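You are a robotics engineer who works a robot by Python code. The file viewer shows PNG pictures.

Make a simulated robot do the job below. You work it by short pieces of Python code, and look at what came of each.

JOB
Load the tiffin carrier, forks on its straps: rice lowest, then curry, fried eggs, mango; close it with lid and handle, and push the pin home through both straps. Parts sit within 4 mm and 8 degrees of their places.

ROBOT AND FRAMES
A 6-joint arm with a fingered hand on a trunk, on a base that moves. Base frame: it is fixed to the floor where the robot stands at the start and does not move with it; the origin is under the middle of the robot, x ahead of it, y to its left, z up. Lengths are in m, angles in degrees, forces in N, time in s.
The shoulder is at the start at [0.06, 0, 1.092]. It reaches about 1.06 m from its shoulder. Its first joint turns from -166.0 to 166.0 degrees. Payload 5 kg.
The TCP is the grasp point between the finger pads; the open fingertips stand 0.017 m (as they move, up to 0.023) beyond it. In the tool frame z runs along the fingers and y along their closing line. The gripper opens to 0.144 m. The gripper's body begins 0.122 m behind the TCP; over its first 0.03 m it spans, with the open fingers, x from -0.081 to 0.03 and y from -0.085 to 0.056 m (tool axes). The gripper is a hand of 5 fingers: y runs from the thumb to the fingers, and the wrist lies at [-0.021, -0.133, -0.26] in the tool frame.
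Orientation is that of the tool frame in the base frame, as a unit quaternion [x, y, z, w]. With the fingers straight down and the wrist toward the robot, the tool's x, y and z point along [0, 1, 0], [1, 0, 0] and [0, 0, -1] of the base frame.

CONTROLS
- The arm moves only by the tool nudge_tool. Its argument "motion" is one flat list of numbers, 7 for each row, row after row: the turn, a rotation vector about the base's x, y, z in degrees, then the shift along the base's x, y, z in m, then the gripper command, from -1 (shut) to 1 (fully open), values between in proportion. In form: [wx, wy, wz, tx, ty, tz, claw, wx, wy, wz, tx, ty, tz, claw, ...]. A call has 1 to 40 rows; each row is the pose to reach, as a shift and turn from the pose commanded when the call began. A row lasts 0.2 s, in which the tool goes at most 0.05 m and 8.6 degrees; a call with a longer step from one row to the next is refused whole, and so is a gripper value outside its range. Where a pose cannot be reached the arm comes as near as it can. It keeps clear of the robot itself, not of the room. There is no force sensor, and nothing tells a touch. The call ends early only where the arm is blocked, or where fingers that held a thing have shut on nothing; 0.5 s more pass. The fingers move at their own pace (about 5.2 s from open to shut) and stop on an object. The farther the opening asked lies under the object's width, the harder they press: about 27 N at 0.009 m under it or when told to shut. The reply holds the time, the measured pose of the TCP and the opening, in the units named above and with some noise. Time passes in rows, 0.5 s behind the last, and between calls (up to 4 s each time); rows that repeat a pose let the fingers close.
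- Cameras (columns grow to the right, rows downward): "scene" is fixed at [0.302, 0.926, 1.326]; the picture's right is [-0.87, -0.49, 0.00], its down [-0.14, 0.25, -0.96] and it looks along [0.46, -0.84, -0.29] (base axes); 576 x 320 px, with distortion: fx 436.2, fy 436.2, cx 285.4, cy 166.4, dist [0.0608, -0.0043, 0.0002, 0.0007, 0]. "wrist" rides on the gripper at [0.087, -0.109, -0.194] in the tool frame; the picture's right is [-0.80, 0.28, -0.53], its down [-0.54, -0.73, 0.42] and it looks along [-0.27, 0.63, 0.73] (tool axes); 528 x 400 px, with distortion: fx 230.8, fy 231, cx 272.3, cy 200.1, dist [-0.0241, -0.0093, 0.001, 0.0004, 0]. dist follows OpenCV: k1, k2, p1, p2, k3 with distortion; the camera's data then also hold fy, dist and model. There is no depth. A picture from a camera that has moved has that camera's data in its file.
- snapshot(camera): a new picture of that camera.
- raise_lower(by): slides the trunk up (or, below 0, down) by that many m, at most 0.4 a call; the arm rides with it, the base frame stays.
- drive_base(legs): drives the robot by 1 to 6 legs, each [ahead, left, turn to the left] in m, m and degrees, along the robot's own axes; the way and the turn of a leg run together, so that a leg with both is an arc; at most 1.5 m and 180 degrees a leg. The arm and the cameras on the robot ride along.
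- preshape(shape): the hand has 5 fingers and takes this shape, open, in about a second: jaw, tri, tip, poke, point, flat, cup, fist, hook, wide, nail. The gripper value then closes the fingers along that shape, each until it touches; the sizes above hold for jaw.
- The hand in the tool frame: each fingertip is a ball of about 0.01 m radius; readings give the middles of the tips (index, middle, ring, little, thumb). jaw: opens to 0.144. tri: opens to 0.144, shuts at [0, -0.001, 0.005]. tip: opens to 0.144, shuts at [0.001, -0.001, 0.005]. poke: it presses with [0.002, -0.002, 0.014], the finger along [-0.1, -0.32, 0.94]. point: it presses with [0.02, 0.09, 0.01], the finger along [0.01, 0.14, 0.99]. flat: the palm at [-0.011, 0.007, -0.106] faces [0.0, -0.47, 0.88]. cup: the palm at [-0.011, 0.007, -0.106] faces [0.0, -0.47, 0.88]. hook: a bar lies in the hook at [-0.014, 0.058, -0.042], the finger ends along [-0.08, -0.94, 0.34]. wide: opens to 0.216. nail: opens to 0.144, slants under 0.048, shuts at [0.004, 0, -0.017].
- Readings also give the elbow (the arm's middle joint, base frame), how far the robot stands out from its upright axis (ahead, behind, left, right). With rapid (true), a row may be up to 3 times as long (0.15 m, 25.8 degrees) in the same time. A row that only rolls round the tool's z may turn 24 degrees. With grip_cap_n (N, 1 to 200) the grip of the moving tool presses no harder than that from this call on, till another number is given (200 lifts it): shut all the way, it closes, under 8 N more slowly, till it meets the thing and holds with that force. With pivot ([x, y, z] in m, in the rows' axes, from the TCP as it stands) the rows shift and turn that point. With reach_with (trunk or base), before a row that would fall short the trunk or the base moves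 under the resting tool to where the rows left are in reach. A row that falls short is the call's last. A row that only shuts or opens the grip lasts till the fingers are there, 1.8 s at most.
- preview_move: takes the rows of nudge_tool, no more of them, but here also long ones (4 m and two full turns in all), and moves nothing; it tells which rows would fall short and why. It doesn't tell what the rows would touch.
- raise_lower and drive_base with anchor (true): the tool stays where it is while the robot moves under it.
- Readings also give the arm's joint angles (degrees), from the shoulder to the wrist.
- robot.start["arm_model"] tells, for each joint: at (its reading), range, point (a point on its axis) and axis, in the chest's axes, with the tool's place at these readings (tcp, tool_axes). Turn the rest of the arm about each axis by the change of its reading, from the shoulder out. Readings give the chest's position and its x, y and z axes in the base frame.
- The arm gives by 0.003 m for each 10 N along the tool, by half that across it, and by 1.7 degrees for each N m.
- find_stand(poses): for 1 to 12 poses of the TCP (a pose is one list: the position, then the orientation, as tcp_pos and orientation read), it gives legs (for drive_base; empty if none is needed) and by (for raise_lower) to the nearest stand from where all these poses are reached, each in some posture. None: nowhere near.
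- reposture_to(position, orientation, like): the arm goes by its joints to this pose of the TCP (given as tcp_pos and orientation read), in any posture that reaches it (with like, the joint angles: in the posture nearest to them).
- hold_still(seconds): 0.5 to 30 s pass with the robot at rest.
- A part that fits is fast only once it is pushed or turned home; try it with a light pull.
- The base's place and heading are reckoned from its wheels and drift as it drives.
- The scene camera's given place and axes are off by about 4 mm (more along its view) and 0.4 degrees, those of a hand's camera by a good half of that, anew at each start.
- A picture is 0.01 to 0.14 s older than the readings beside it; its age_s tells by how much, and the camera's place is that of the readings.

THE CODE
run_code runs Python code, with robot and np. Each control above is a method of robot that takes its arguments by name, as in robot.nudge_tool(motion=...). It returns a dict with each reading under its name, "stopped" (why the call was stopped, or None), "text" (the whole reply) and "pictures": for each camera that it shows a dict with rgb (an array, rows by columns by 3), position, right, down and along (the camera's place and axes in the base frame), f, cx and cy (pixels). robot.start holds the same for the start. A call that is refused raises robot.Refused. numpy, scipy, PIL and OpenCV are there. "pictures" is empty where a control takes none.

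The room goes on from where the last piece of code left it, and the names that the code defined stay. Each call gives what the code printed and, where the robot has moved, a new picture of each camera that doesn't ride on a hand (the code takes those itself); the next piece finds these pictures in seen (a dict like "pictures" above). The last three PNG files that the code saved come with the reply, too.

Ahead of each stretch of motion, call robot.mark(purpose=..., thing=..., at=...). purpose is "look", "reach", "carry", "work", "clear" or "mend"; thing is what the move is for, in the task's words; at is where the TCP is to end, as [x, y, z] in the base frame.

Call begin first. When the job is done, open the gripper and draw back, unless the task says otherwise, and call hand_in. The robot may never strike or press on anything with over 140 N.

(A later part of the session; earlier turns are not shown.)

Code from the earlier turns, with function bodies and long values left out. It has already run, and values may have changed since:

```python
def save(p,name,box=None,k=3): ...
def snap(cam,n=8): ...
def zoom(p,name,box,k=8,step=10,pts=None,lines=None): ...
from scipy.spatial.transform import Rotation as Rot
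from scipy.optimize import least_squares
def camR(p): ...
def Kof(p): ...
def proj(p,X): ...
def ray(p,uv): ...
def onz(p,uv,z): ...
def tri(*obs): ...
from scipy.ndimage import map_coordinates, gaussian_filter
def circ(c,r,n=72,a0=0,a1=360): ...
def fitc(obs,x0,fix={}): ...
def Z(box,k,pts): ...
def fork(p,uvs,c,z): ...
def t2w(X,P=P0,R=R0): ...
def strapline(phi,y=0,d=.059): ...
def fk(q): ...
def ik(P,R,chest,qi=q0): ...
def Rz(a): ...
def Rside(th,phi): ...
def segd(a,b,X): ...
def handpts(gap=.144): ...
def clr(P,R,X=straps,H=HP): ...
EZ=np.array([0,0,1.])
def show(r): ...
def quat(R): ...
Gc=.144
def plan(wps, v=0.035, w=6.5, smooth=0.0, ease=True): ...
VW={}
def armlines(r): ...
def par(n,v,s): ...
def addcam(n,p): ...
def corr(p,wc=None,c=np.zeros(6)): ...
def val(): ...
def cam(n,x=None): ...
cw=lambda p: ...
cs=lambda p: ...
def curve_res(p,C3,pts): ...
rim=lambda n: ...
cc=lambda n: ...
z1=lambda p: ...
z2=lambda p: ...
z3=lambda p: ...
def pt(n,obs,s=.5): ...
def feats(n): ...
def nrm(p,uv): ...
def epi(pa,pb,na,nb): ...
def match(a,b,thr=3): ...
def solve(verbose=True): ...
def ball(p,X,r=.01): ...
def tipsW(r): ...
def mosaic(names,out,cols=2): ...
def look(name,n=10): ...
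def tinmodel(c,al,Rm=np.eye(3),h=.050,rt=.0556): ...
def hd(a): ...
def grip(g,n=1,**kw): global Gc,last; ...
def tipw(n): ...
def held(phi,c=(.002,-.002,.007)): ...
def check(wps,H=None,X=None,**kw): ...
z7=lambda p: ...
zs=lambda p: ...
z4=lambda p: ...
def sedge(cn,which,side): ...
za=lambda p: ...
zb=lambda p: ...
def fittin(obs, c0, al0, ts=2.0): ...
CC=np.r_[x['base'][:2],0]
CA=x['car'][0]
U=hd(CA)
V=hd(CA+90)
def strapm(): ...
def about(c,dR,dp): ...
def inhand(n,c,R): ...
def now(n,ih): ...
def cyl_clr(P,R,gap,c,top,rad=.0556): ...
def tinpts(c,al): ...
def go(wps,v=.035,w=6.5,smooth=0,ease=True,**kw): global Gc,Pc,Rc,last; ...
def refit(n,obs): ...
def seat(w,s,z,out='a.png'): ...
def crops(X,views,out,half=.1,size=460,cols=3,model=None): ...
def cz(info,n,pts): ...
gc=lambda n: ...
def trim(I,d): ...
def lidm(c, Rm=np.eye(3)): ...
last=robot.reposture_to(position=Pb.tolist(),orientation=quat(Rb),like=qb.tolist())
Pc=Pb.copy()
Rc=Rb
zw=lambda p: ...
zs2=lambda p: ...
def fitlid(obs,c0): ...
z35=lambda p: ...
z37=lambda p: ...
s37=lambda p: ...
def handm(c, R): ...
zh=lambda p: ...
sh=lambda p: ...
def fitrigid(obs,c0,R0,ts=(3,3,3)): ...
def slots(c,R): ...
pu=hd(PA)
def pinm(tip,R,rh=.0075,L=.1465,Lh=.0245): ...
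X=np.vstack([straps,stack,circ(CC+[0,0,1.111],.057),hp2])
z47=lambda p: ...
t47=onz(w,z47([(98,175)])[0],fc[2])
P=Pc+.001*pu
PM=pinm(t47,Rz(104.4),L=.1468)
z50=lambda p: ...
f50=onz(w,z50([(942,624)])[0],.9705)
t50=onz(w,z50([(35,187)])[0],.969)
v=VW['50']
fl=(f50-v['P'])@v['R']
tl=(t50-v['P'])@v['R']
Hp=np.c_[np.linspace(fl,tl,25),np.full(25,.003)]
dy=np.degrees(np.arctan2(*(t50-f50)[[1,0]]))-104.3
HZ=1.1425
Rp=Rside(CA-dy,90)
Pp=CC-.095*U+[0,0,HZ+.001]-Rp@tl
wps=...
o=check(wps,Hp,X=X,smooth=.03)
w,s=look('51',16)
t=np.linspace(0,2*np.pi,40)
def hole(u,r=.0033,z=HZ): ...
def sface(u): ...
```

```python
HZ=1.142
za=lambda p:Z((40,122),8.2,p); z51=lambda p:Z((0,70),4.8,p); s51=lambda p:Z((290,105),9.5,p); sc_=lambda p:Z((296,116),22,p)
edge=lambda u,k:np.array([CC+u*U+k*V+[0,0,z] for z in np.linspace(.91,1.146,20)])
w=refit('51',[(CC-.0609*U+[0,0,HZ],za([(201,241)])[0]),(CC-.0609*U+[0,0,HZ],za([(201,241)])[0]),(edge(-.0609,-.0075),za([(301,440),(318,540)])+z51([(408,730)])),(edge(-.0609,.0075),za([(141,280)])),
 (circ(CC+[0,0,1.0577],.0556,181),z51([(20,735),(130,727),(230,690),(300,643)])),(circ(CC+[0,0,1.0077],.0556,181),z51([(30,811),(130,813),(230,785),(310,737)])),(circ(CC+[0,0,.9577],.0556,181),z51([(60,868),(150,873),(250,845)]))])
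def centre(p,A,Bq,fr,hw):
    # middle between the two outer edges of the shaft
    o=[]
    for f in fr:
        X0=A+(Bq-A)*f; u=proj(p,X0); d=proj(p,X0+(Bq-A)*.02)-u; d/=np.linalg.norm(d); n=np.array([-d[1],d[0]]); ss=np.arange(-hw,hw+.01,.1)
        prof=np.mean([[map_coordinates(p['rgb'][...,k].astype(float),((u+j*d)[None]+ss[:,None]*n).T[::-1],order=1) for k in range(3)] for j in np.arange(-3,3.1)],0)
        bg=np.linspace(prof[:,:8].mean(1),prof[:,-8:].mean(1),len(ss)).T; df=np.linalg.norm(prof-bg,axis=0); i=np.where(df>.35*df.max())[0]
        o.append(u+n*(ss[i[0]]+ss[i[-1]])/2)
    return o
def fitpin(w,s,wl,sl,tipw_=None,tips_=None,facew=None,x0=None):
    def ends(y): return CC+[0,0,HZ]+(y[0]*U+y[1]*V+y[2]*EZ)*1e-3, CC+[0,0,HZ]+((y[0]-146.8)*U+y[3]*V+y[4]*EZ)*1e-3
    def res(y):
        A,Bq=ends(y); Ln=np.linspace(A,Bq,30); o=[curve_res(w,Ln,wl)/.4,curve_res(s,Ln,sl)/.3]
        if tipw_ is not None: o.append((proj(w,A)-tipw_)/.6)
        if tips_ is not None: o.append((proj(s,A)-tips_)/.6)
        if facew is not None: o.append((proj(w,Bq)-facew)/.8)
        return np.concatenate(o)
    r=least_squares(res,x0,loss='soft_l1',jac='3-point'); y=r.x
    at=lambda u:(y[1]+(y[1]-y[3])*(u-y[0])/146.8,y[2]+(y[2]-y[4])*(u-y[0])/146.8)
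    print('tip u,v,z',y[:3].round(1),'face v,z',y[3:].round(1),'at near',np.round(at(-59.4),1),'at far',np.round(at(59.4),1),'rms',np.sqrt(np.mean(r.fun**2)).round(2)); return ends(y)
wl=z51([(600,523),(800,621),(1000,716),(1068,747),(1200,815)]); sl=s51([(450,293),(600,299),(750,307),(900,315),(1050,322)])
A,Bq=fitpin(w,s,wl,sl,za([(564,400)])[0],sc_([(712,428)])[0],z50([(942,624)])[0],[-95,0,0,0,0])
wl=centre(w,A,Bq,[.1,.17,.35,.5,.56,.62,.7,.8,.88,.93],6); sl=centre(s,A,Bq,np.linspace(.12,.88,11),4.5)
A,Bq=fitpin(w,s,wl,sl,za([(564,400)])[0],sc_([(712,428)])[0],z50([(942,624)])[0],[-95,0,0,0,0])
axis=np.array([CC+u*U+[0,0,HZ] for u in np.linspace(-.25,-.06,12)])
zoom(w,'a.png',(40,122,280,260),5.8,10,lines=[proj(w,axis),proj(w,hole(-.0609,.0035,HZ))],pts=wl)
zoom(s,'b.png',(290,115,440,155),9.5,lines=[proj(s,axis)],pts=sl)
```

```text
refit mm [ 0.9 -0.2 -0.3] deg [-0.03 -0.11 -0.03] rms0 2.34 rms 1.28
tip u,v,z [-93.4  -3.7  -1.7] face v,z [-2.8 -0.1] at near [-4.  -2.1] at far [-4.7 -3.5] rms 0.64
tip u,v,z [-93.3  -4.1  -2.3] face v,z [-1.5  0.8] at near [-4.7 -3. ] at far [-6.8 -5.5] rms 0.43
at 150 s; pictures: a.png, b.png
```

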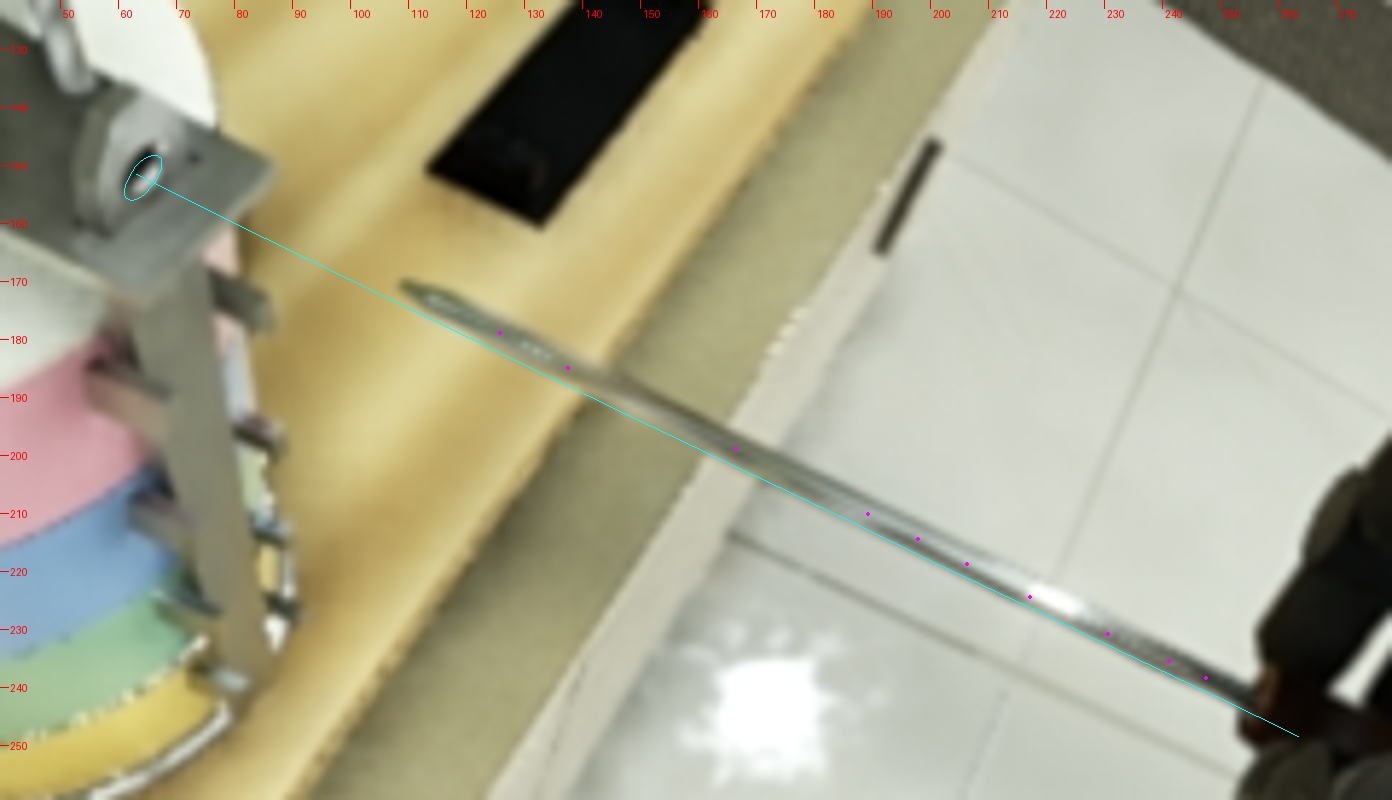

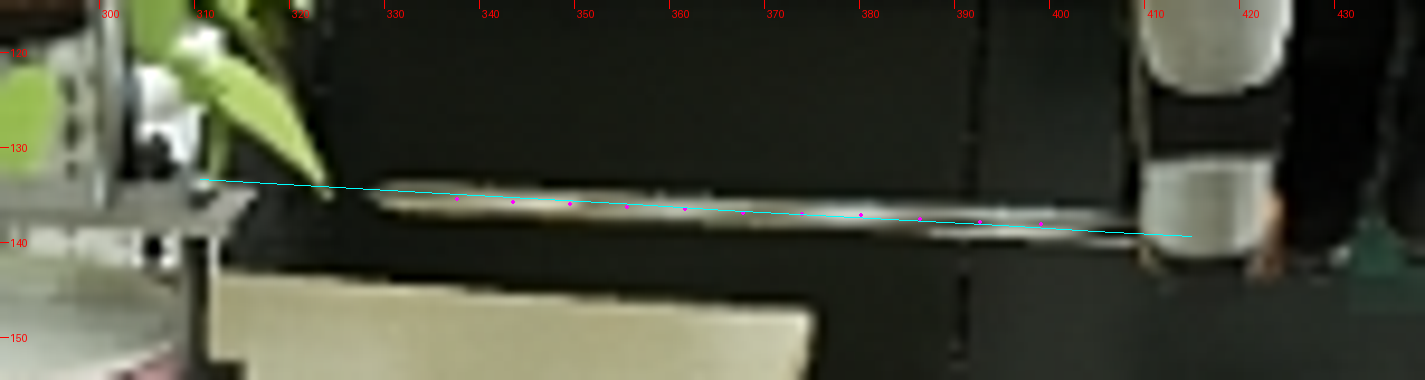

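```python
O=CC+[0,0,HZ]; uvz=lambda u,v_,z:O+(u*U+v_*V+z*EZ)*1e-3
def align(A,Bq,unew,g=1.):
    d=(A-Bq)/np.linalg.norm(A-Bq); dR=Rot.from_rotvec(np.cross(d,U)*g).as_matrix(); e=O-A; e=e-(e@U)*U
    return about(A,dR,e*g+(unew-(A-O)@U)*U)
A=uvz(-93.4,-3.9,-2.0); Bq=uvz(-240.2,-2.5,.4)
P,R=align(A,Bq,-.067)
robot.mark(purpose='work',thing='pin',at=(P+.146*U).tolist())
go([(P-.015*U,R,Gc),(P,R,Gc)],v=.008)
w,s=look('52',16)
zoom(w,'a.png',(70,140,270,260),7,10)
zoom(s,'b.png',(290,115,420,155),11)
zoom(w,'c.png',(80,145,140,195),18,5)
```

```text
rows 6 t 151.9 tcp [0.4928, 0.1586, 1.1503] err mm [0.4 0.  0.6] gap 0.0128 q [-13.2, -25.8, 0.0, 123.6, -68.8, 102.7, 65.6] chest [0.1012, 0.2194, 1.0909]
meas-cmd mm [[0.4, 0.0, 0.6], [0.3, 0.2, -0.7], [1.2, 1.3, -0.6]] rot [0.19 0.25 0.12]
at 152 s; pictures: scene, a.png, b.png, c.png
```

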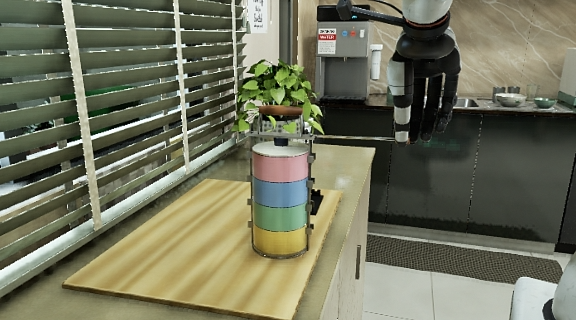

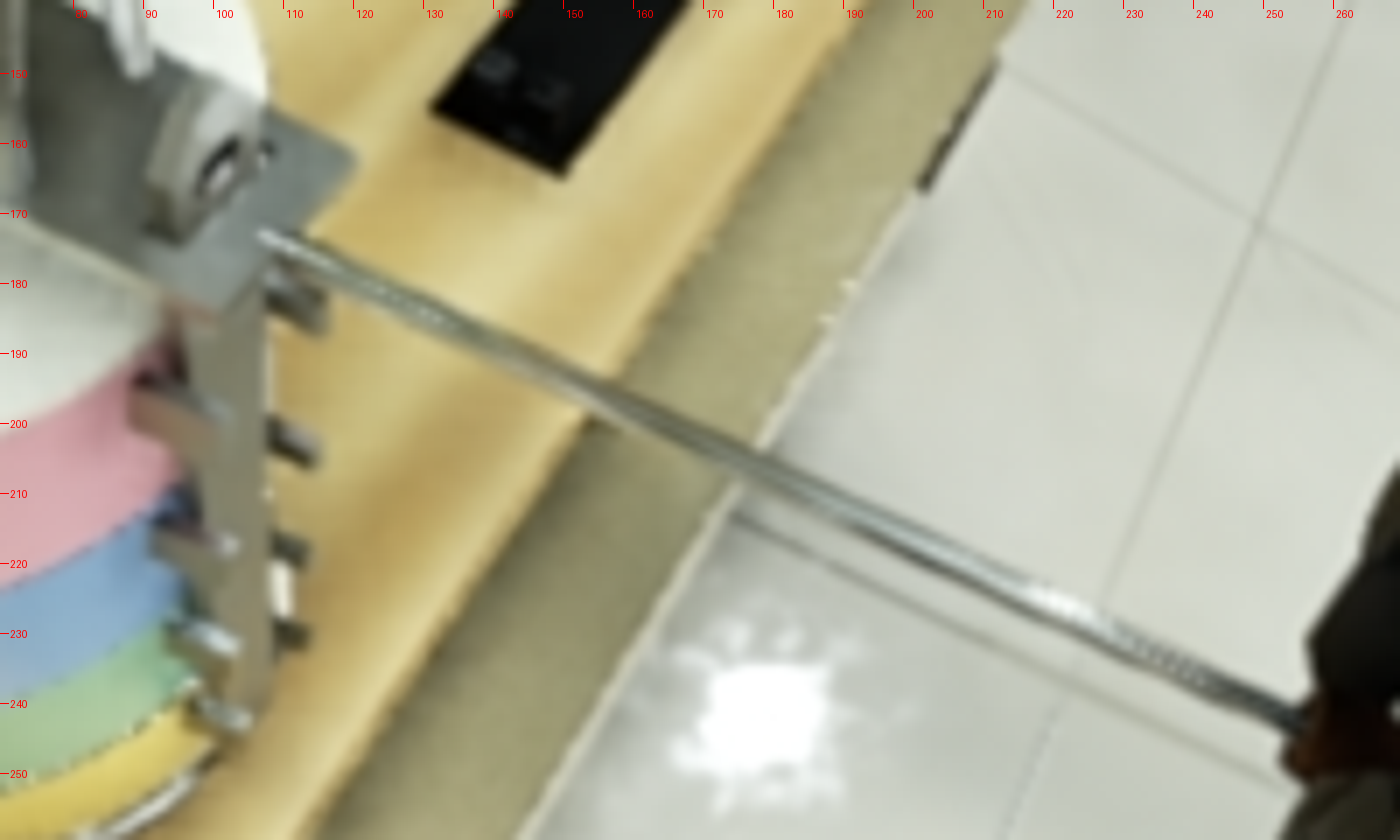

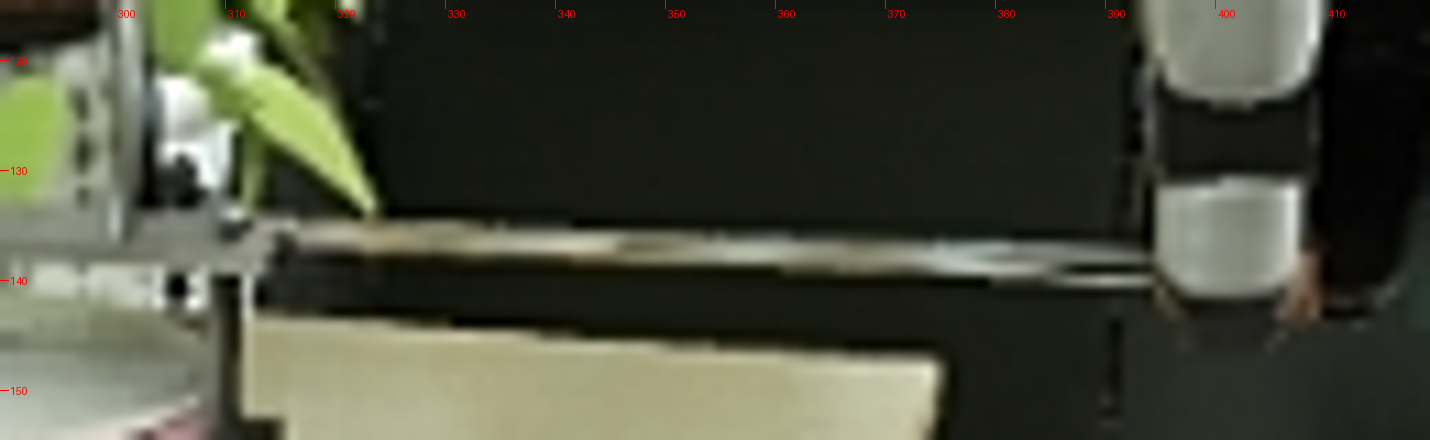

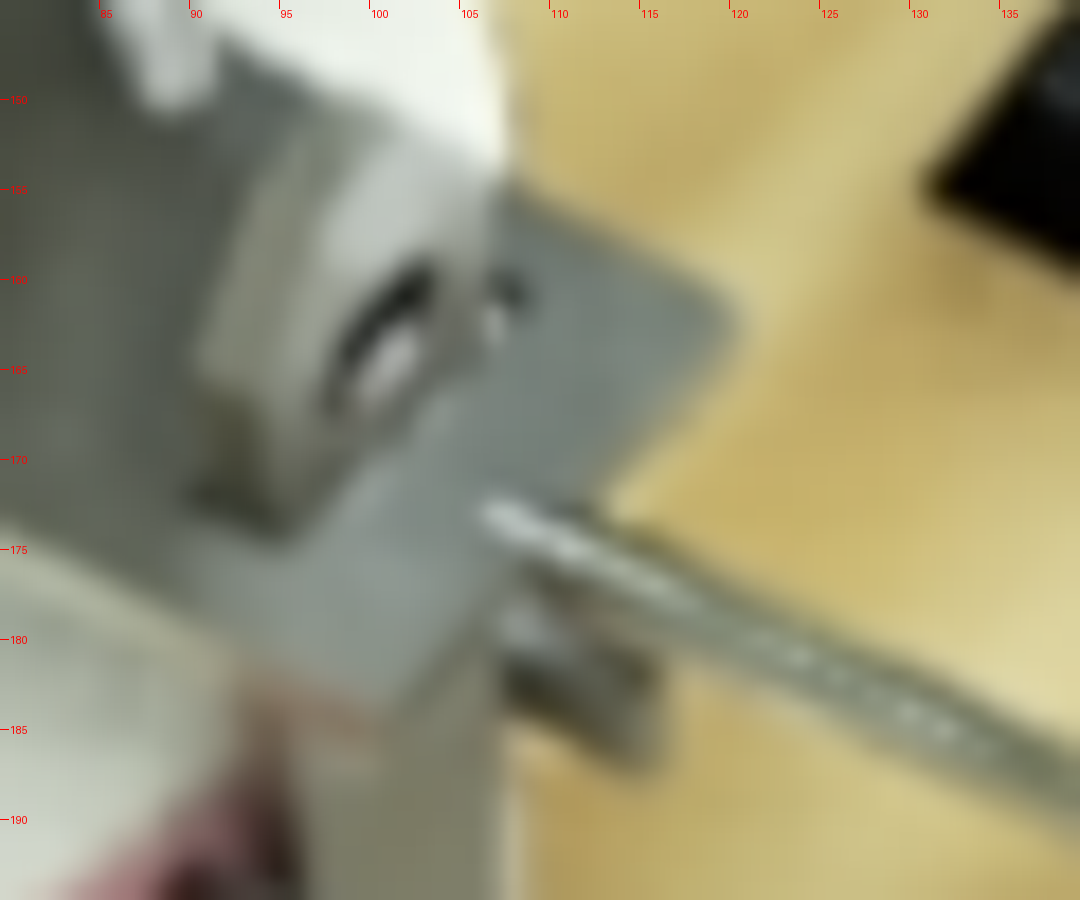

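```python
print(VW['51']['tips'],VW['52']['tips'])
z52=lambda p:Z((70,140),7,p); zc=lambda p:Z((80,145),18,p); s52=lambda p:Z((290,115),11,p)
hp=zc([(385,348)])[0]
w=refit('52',[(O-.0609*U,hp),(O-.0609*U,hp),(edge(-.0609,-.0075),z52([(265,380),(269,490),(273,670)]))])
wl=zc([(800,662),(1000,752)])+z52([(680,428),(820,492),(980,565),(1160,657),(1250,698)])
sl=centre(s,uvz(-67,3,-3),uvz(-214,0,0),np.linspace(.15,.72,9),4.5)+s52([(1080,265)])
A,Bq=fitpin(w,s,wl,sl,zc([(478,508)])[0],None,z50([(942,624)])[0],[-67,0,0,0,0])
for n in('50','51','52'): zoom(VW[n]['W'],'/tmp/z/%s.bmp'%n,(215,205,305,275),7.5,10)
mosaic(['/tmp/z/%s.bmp'%n for n in('50','51','52')],'a.png')
zoom(s,'b.png',(290,115,420,155),11,lines=[proj(s,axis)],pts=sl)
```

```text
[[ 0.0087  0.0179  0.0063]
 [-0.0156  0.0171  0.0049]
 [-0.0389  0.0132  0.0017]
 [-0.0599  0.0159 -0.0163]
 [-0.0004 -0.0128  0.0034]] [[ 0.0087  0.0179  0.0063]
 [-0.0156  0.0171  0.0049]
 [-0.0389  0.0132  0.0017]
 [-0.0604  0.0148 -0.017 ]
 [ 0.0005 -0.0136  0.003 ]]
refit mm [ 0.2  0.6 -0.1] deg [0.02 0.   0.02] rms0 1.07 rms 0.29
tip u,v,z [-67.7   3.4  -2.9] face v,z [ 1.5 -0.7] at near [ 3.6 -3.1] at far [ 5.1 -4.9] rms 0.74
at 152 s; pictures: a.png, b.png
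```

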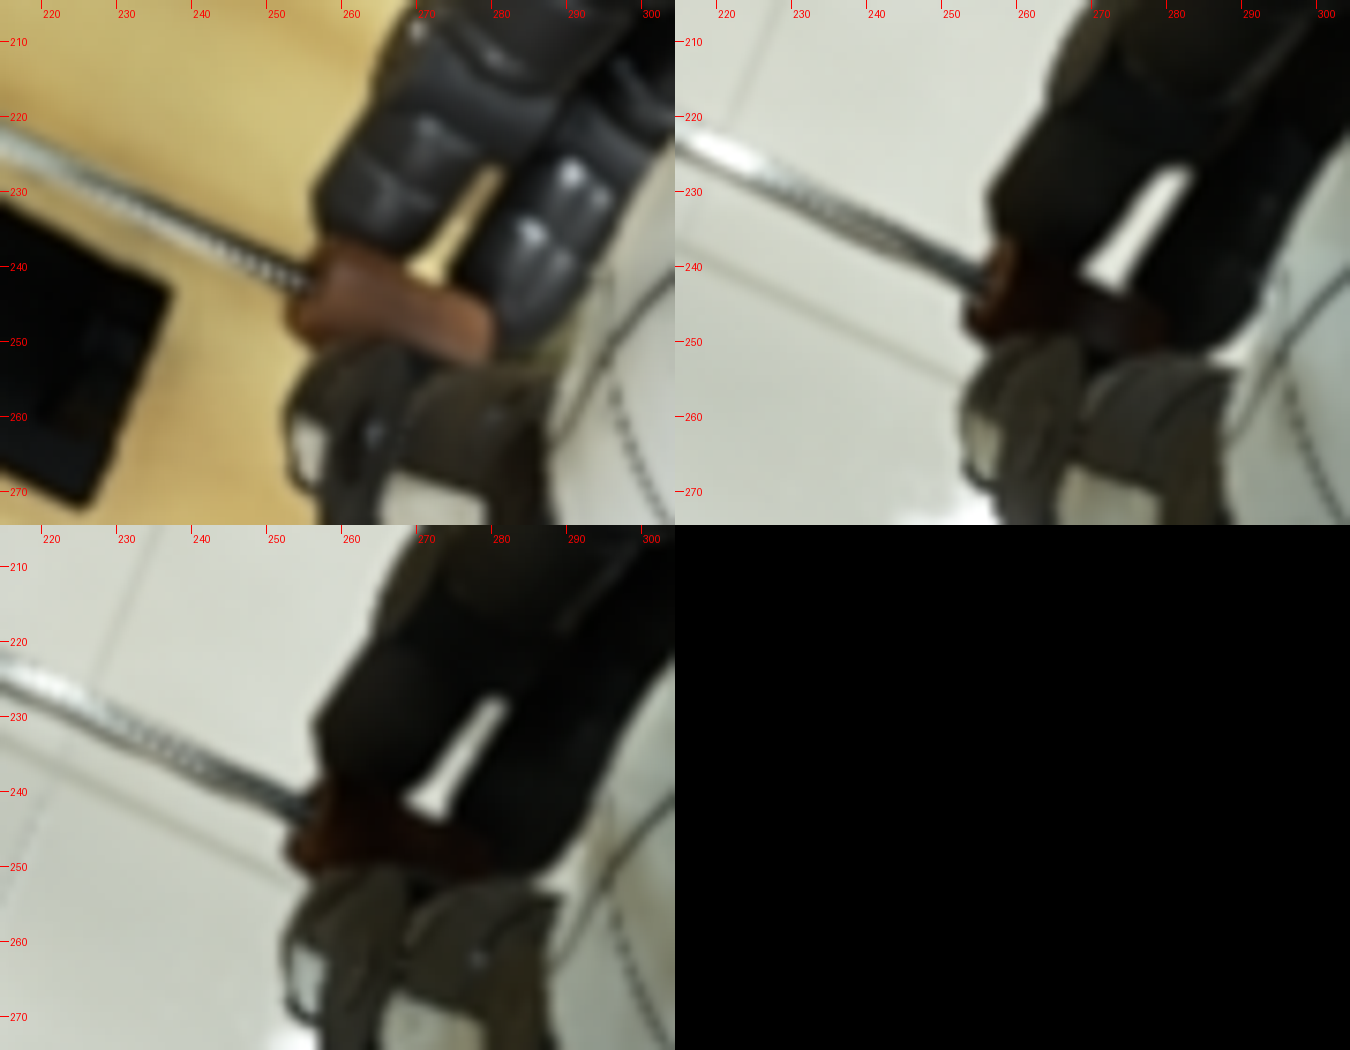

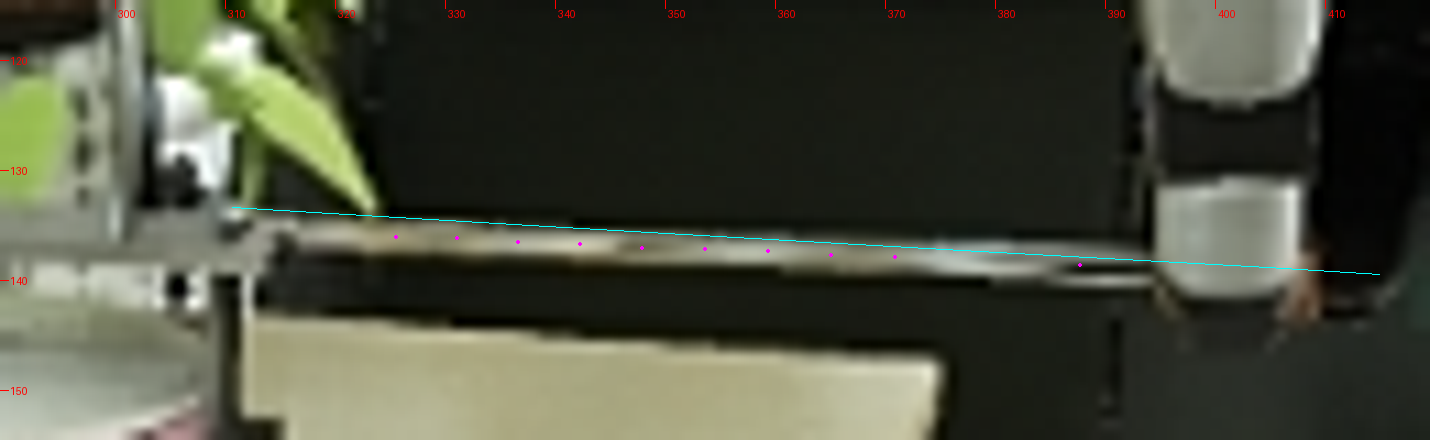

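```python
P,R=align(A,Bq,-.066,.95)
go([(P,R,Gc)],v=.001,w=.4)
w,s=look('53',16); print(VW['53']['tips'])
def pinview(w,s):
    zoom(w,'a.png',(70,140,270,260),7,10,lines=[proj(w,axis)])
    zoom(s,'b.png',(290,115,420,155),11,lines=[proj(s,axis)])
    zoom(w,'c.png',(80,145,140,195),18,5)
pinview(w,s)
```

```text
rows 5 t 153.2 tcp [0.4939, 0.1586, 1.1505] err mm [-0.4  0.8  0.3] gap 0.0128 q [-13.2, -26.3, 0.0, 123.9, -68.8, 102.1, 66.9] chest [0.1011, 0.2194, 1.0909]
meas-cmd mm [[-0.4, 0.8, 0.3], [-0.9, 0.3, -0.3], [0.7, 1.0, 0.3]] rot [-0.02 -0.02  0.29]
[[ 0.0087  0.0179  0.0063]
 [-0.0156  0.0171  0.0049]
 [-0.0389  0.0132  0.0017]
 [-0.0604  0.0148 -0.017 ]
 [ 0.0005 -0.0136  0.003 ]]
at 153 s; pictures: scene, a.png, b.png, c.png
```

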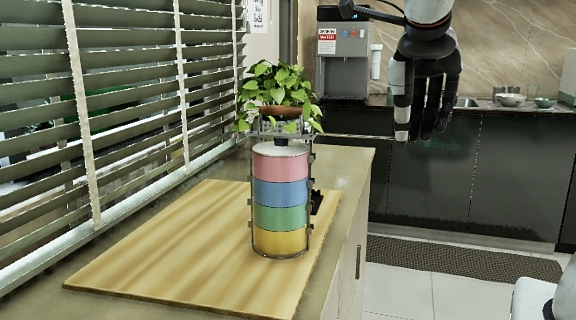

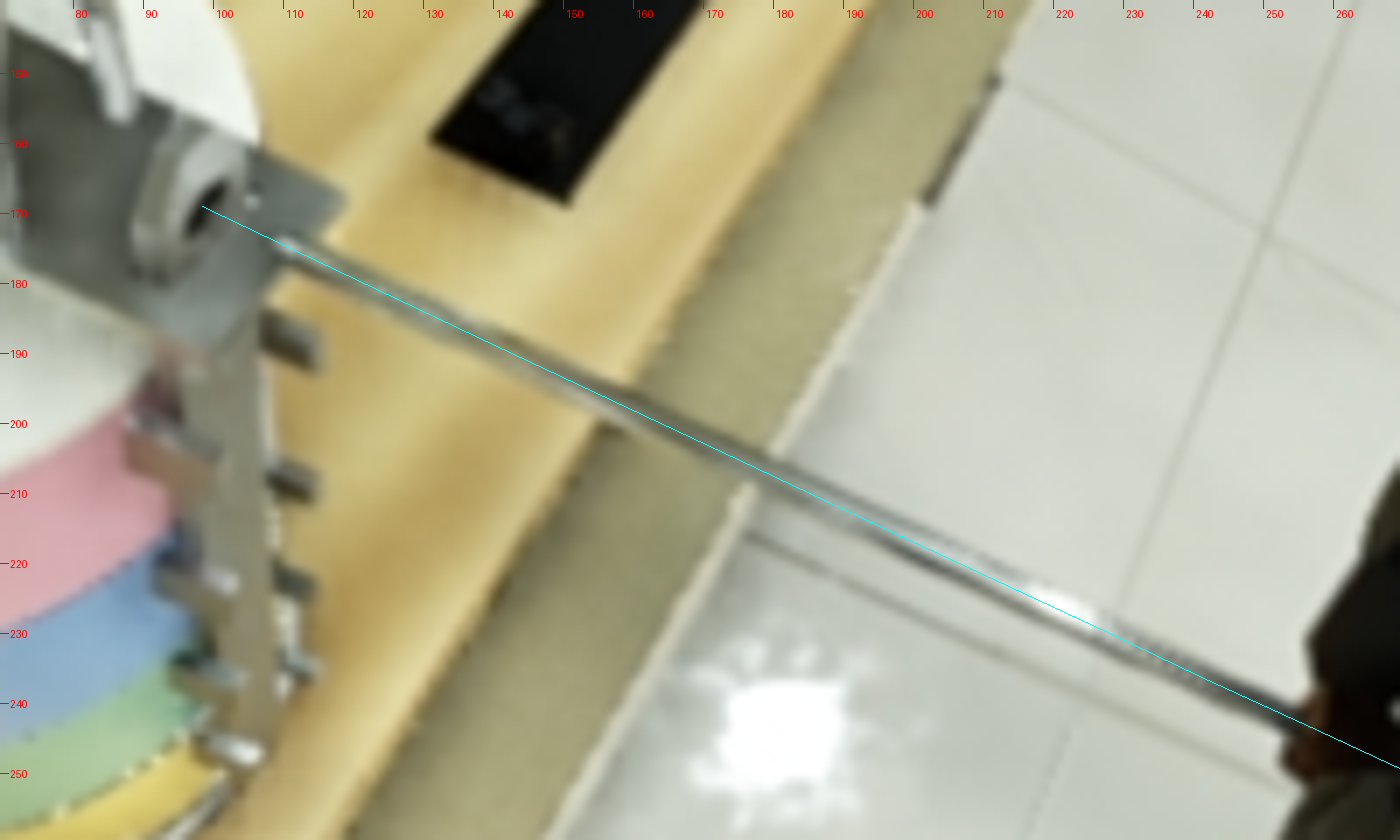

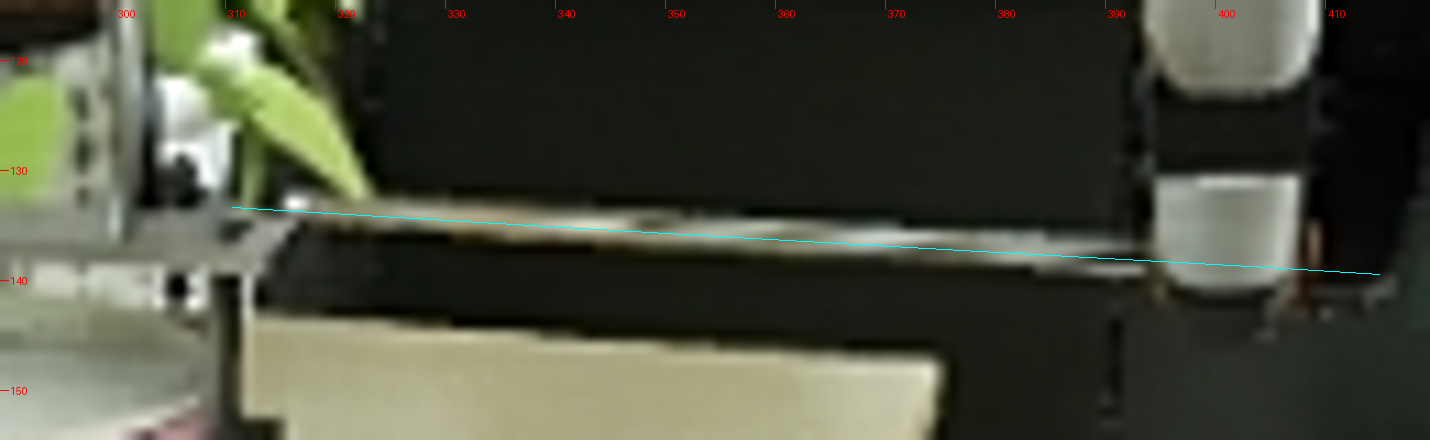

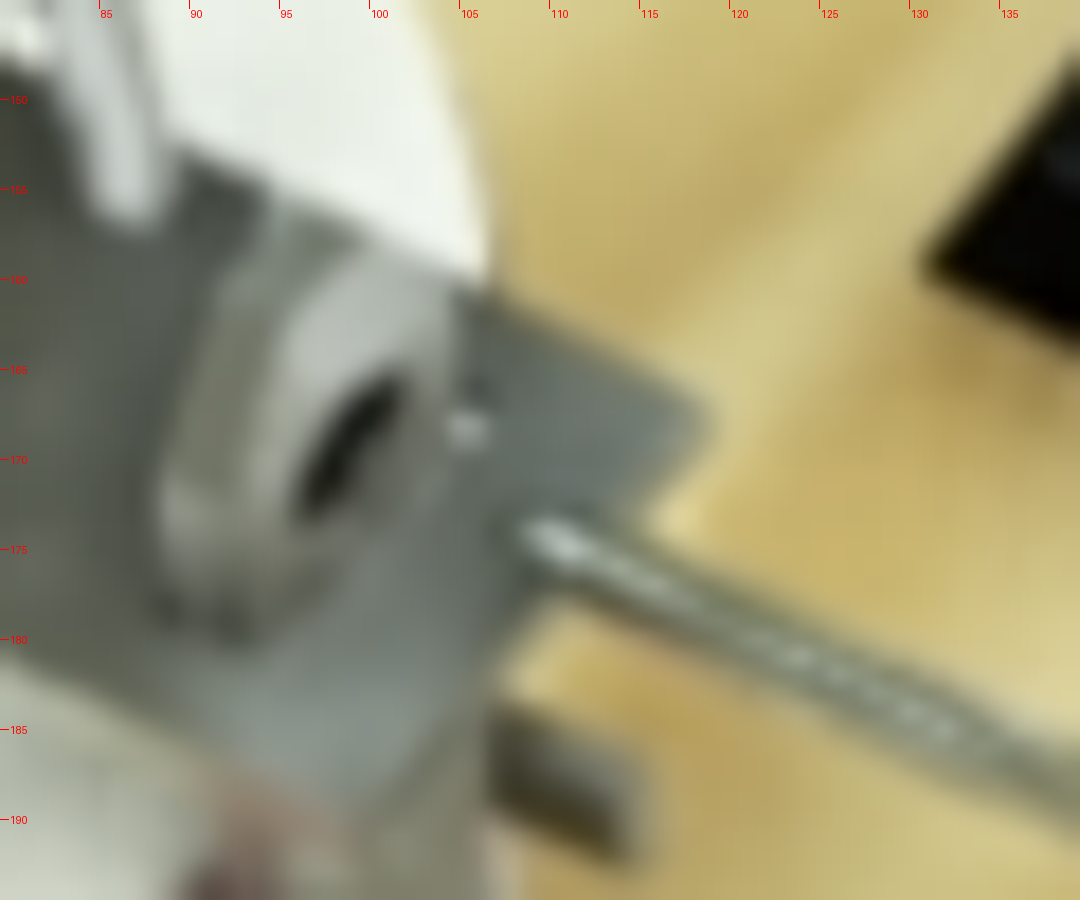

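```python
go([(Pc+.024*U+[0,0,-.0003],Rc,Gc)],v=.005)
w,s=look('54',12); print(VW['54']['tips'])
axis=np.array([O+u*U for u in np.linspace(-.25,.08,16)])
zoom(w,'a.png',(70,140,270,260),7,10,lines=[proj(w,axis)])
zoom(s,'b.png',(235,100,410,165),8,lines=[proj(s,l) for l in [axis]+strapm()])
```

```text
rows 7 t 154.9 tcp [0.5184, 0.1638, 1.1497] err mm [ 0.9 -0.1 -0.2] gap 0.0128 q [-13.2, -22.0, 0.0, 120.9, -68.3, 100.8, 68.1] chest [0.1013, 0.2195, 1.0909]
meas-cmd mm [[0.9, -0.1, -0.2], [1.3, -0.6, -1.1], [1.5, 0.5, -0.6]] rot [-0.06  0.04  0.32]
[[ 0.0087  0.0179  0.0063]
 [-0.0156  0.0171  0.0049]
 [-0.0389  0.0132  0.0017]
 [-0.0604  0.0148 -0.017 ]
 [ 0.0005 -0.0136  0.003 ]]
at 155 s; pictures: scene, a.png, b.png
```

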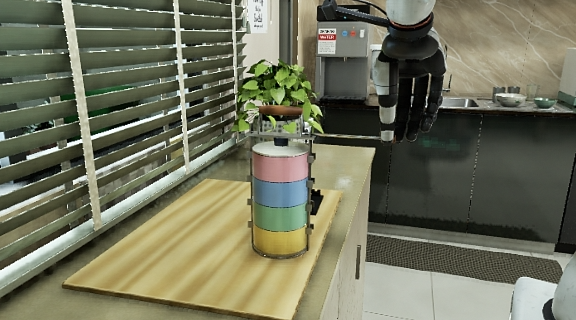

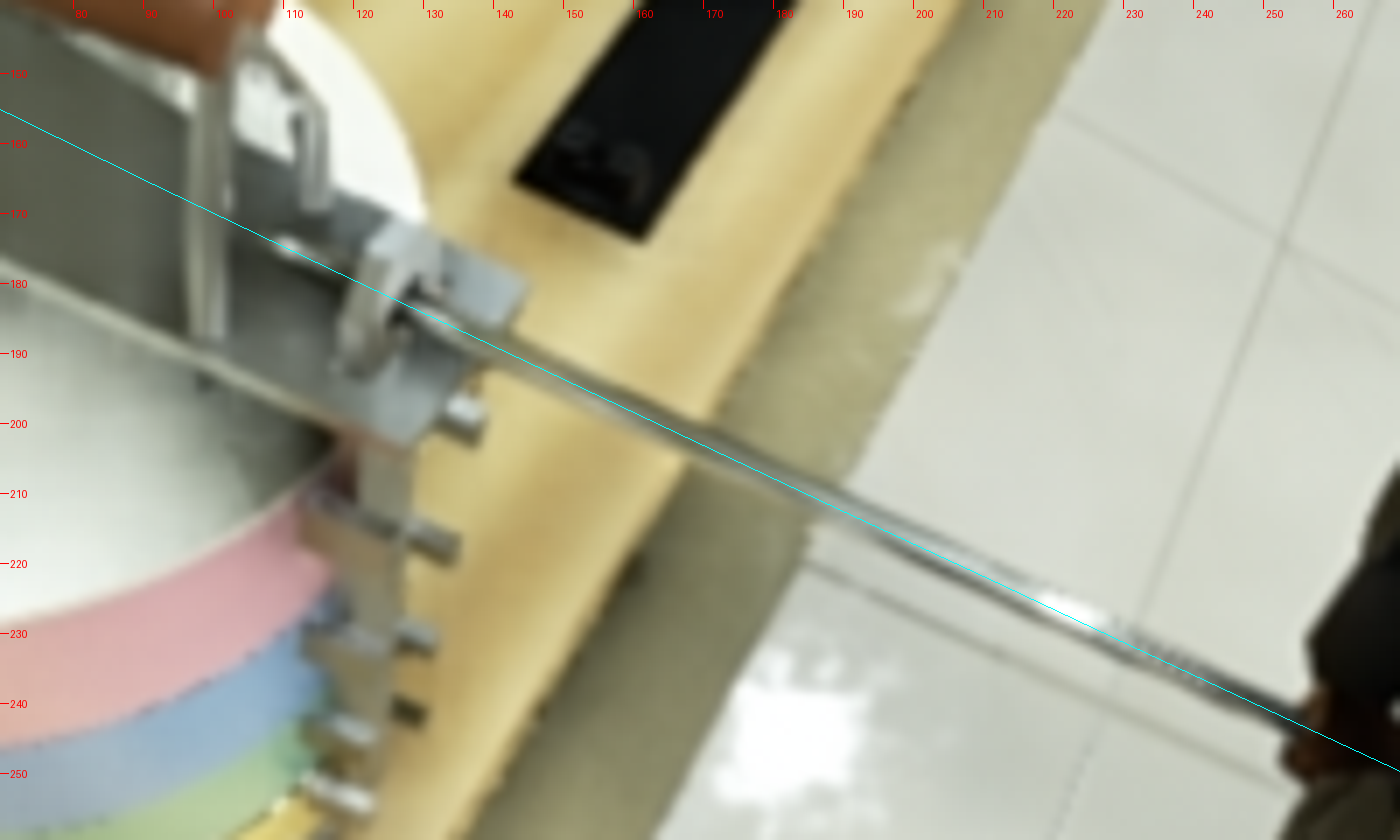

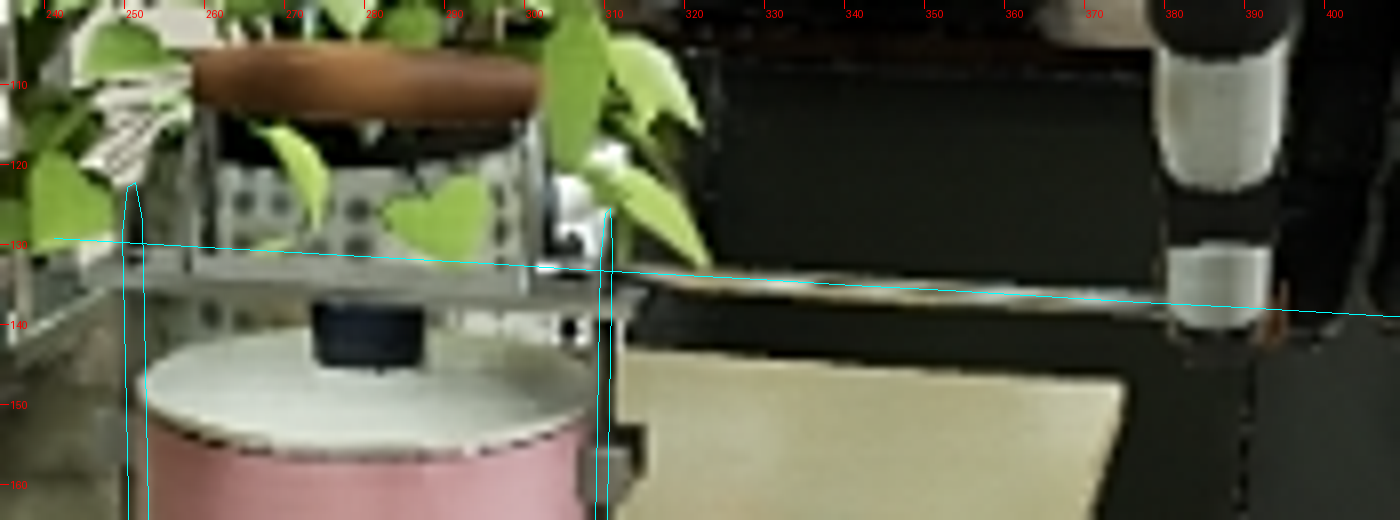

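```python
go([(Pc+.092*U,Rc,Gc)],v=.011)
w,s=look('55',16); print(VW['55']['tips'])
zoom(w,'a.png',(70,140,270,260),7,10,lines=[proj(w,axis),proj(w,hole(.0579,.0035,HZ)),proj(w,hole(-.0609,.0035,HZ))])
zoom(s,'b.png',(235,100,365,165),11,lines=[proj(s,l) for l in strapm()],pts=proj(s,axis))
zoom(w,'c.png',(80,145,140,195),18,5)
```

```text
rows 11 t 157.7 tcp [0.6082, 0.1877, 1.1509] err mm [1.7 0.3 1. ] gap 0.0128 q [-13.6, -6.8, 0.0, 107.4, -67.7, 99.3, 70.3] chest [0.1016, 0.2184, 1.0909]
meas-cmd mm [[1.7, 0.3, 1.0], [2.2, -0.4, -0.4], [2.2, -0.3, 0.3]] rot [0.02 0.   0.29]
[[ 0.0087  0.0179  0.0063]
 [-0.0156  0.0171  0.0049]
 [-0.0389  0.0132  0.0017]
 [-0.0604  0.0148 -0.017 ]
 [ 0.0005 -0.0136  0.003 ]]
at 158 s; pictures: scene, a.png, b.png, c.png
```

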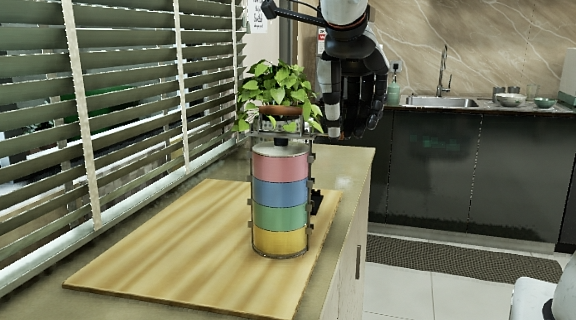

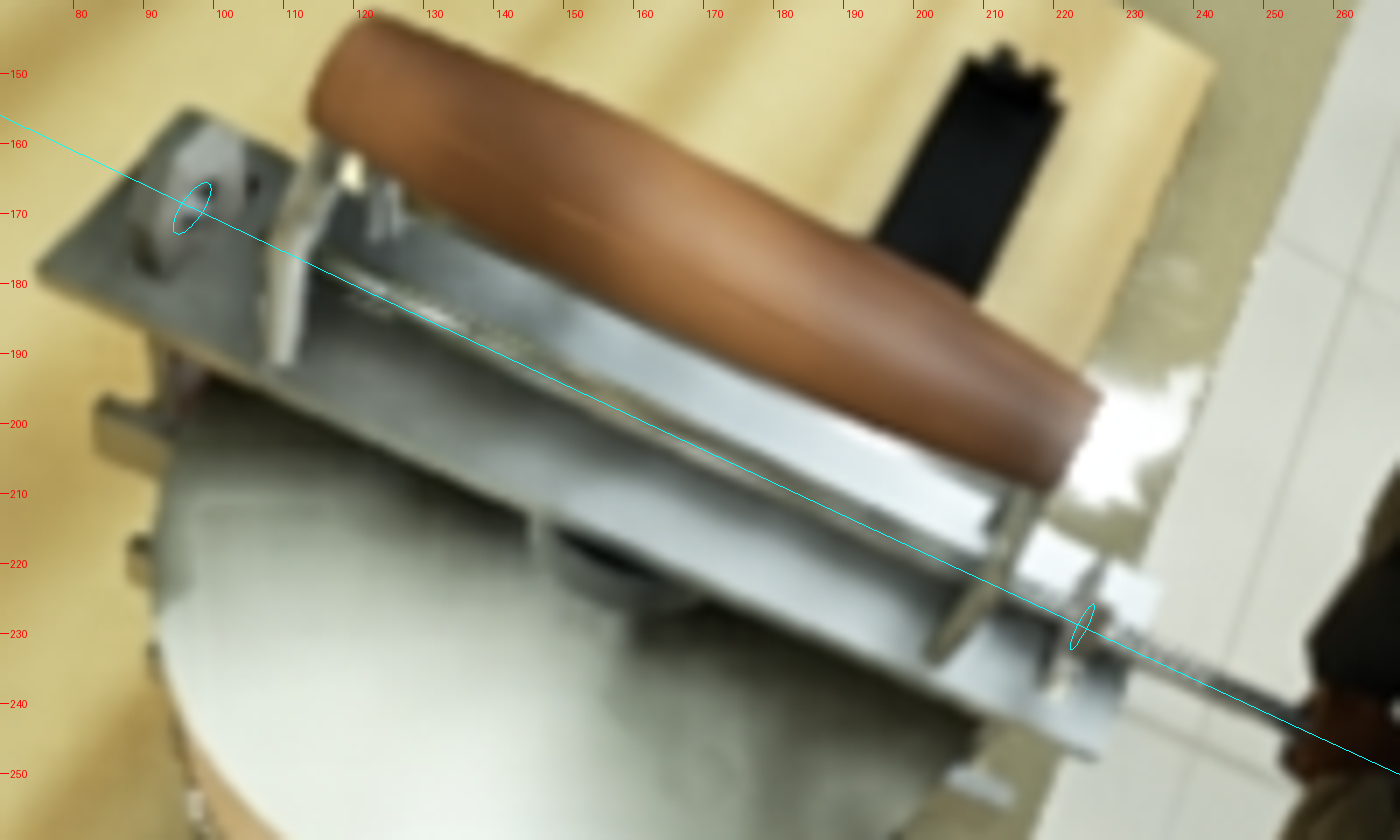

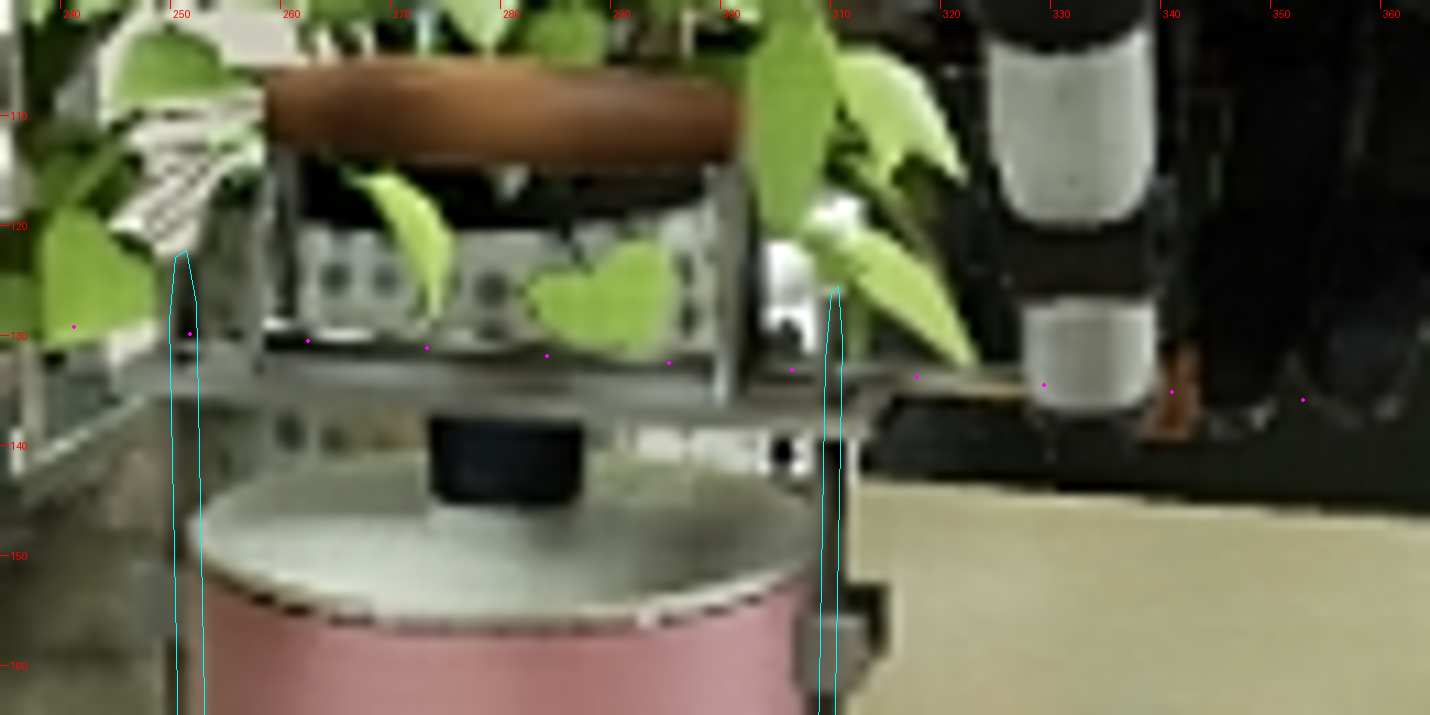

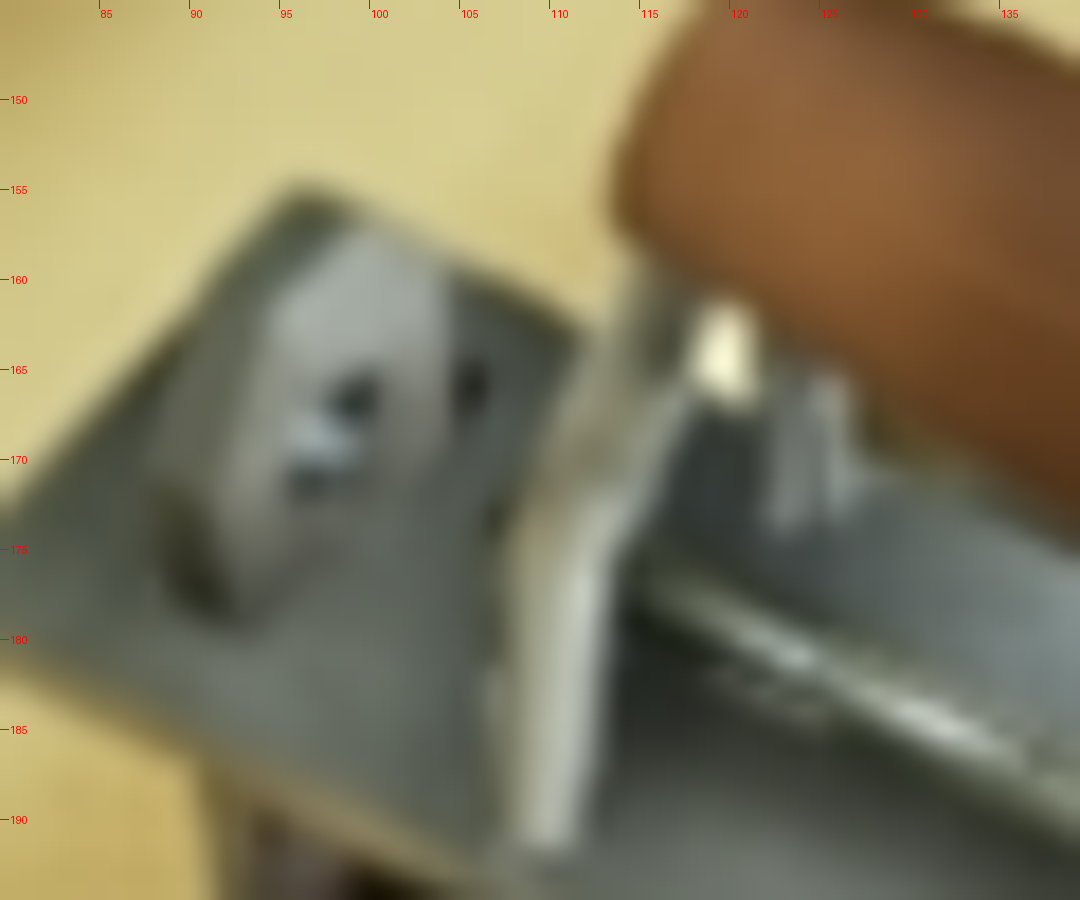

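```python
go([(Pc+.023*U+[0,0,-.0002],Rc,Gc)],v=.004)
w,s=look('56',16); print(VW['56']['tips'])
def pv2(w,s):
    zoom(w,'a.png',(90,140,300,280),6.5,10,lines=[proj(w,hole(.0579,.0035,HZ)),proj(w,hole(-.0609,.0035,HZ)),proj(w,handm(CC+[0,0,1.136],Rz(CA))[0])])
    zoom(s,'b.png',(230,100,350,165),11.5,lines=[proj(s,l) for l in strapm()])
    q=dict(w); q['rgb']=((w['rgb']/255.)**.65*255).astype(np.uint8); zoom(q,'c.png',(220,210,300,275),13,5)
pv2(w,s)
```

```text
rows 8 t 160.0 tcp [0.6286, 0.1936, 1.149] err mm [-0.1  0.4 -0.7] gap 0.0123 q [-13.7, -3.4, 0.0, 104.0, -67.7, 99.3, 70.4] chest [0.1017, 0.2185, 1.0909]
meas-cmd mm [[-0.1, 0.4, -0.7], [0.1, 0.6, -1.2], [0.7, -0.4, -0.0]] rot [ 0.04 -0.02  0.28]
[[ 0.0087  0.0179  0.0063]
 [-0.0168  0.0166  0.0062]
 [-0.0389  0.0132  0.0017]
 [-0.0604  0.0148 -0.017 ]
 [ 0.0005 -0.0136  0.003 ]]
at 160 s; pictures: scene, a.png, b.png, c.png
```

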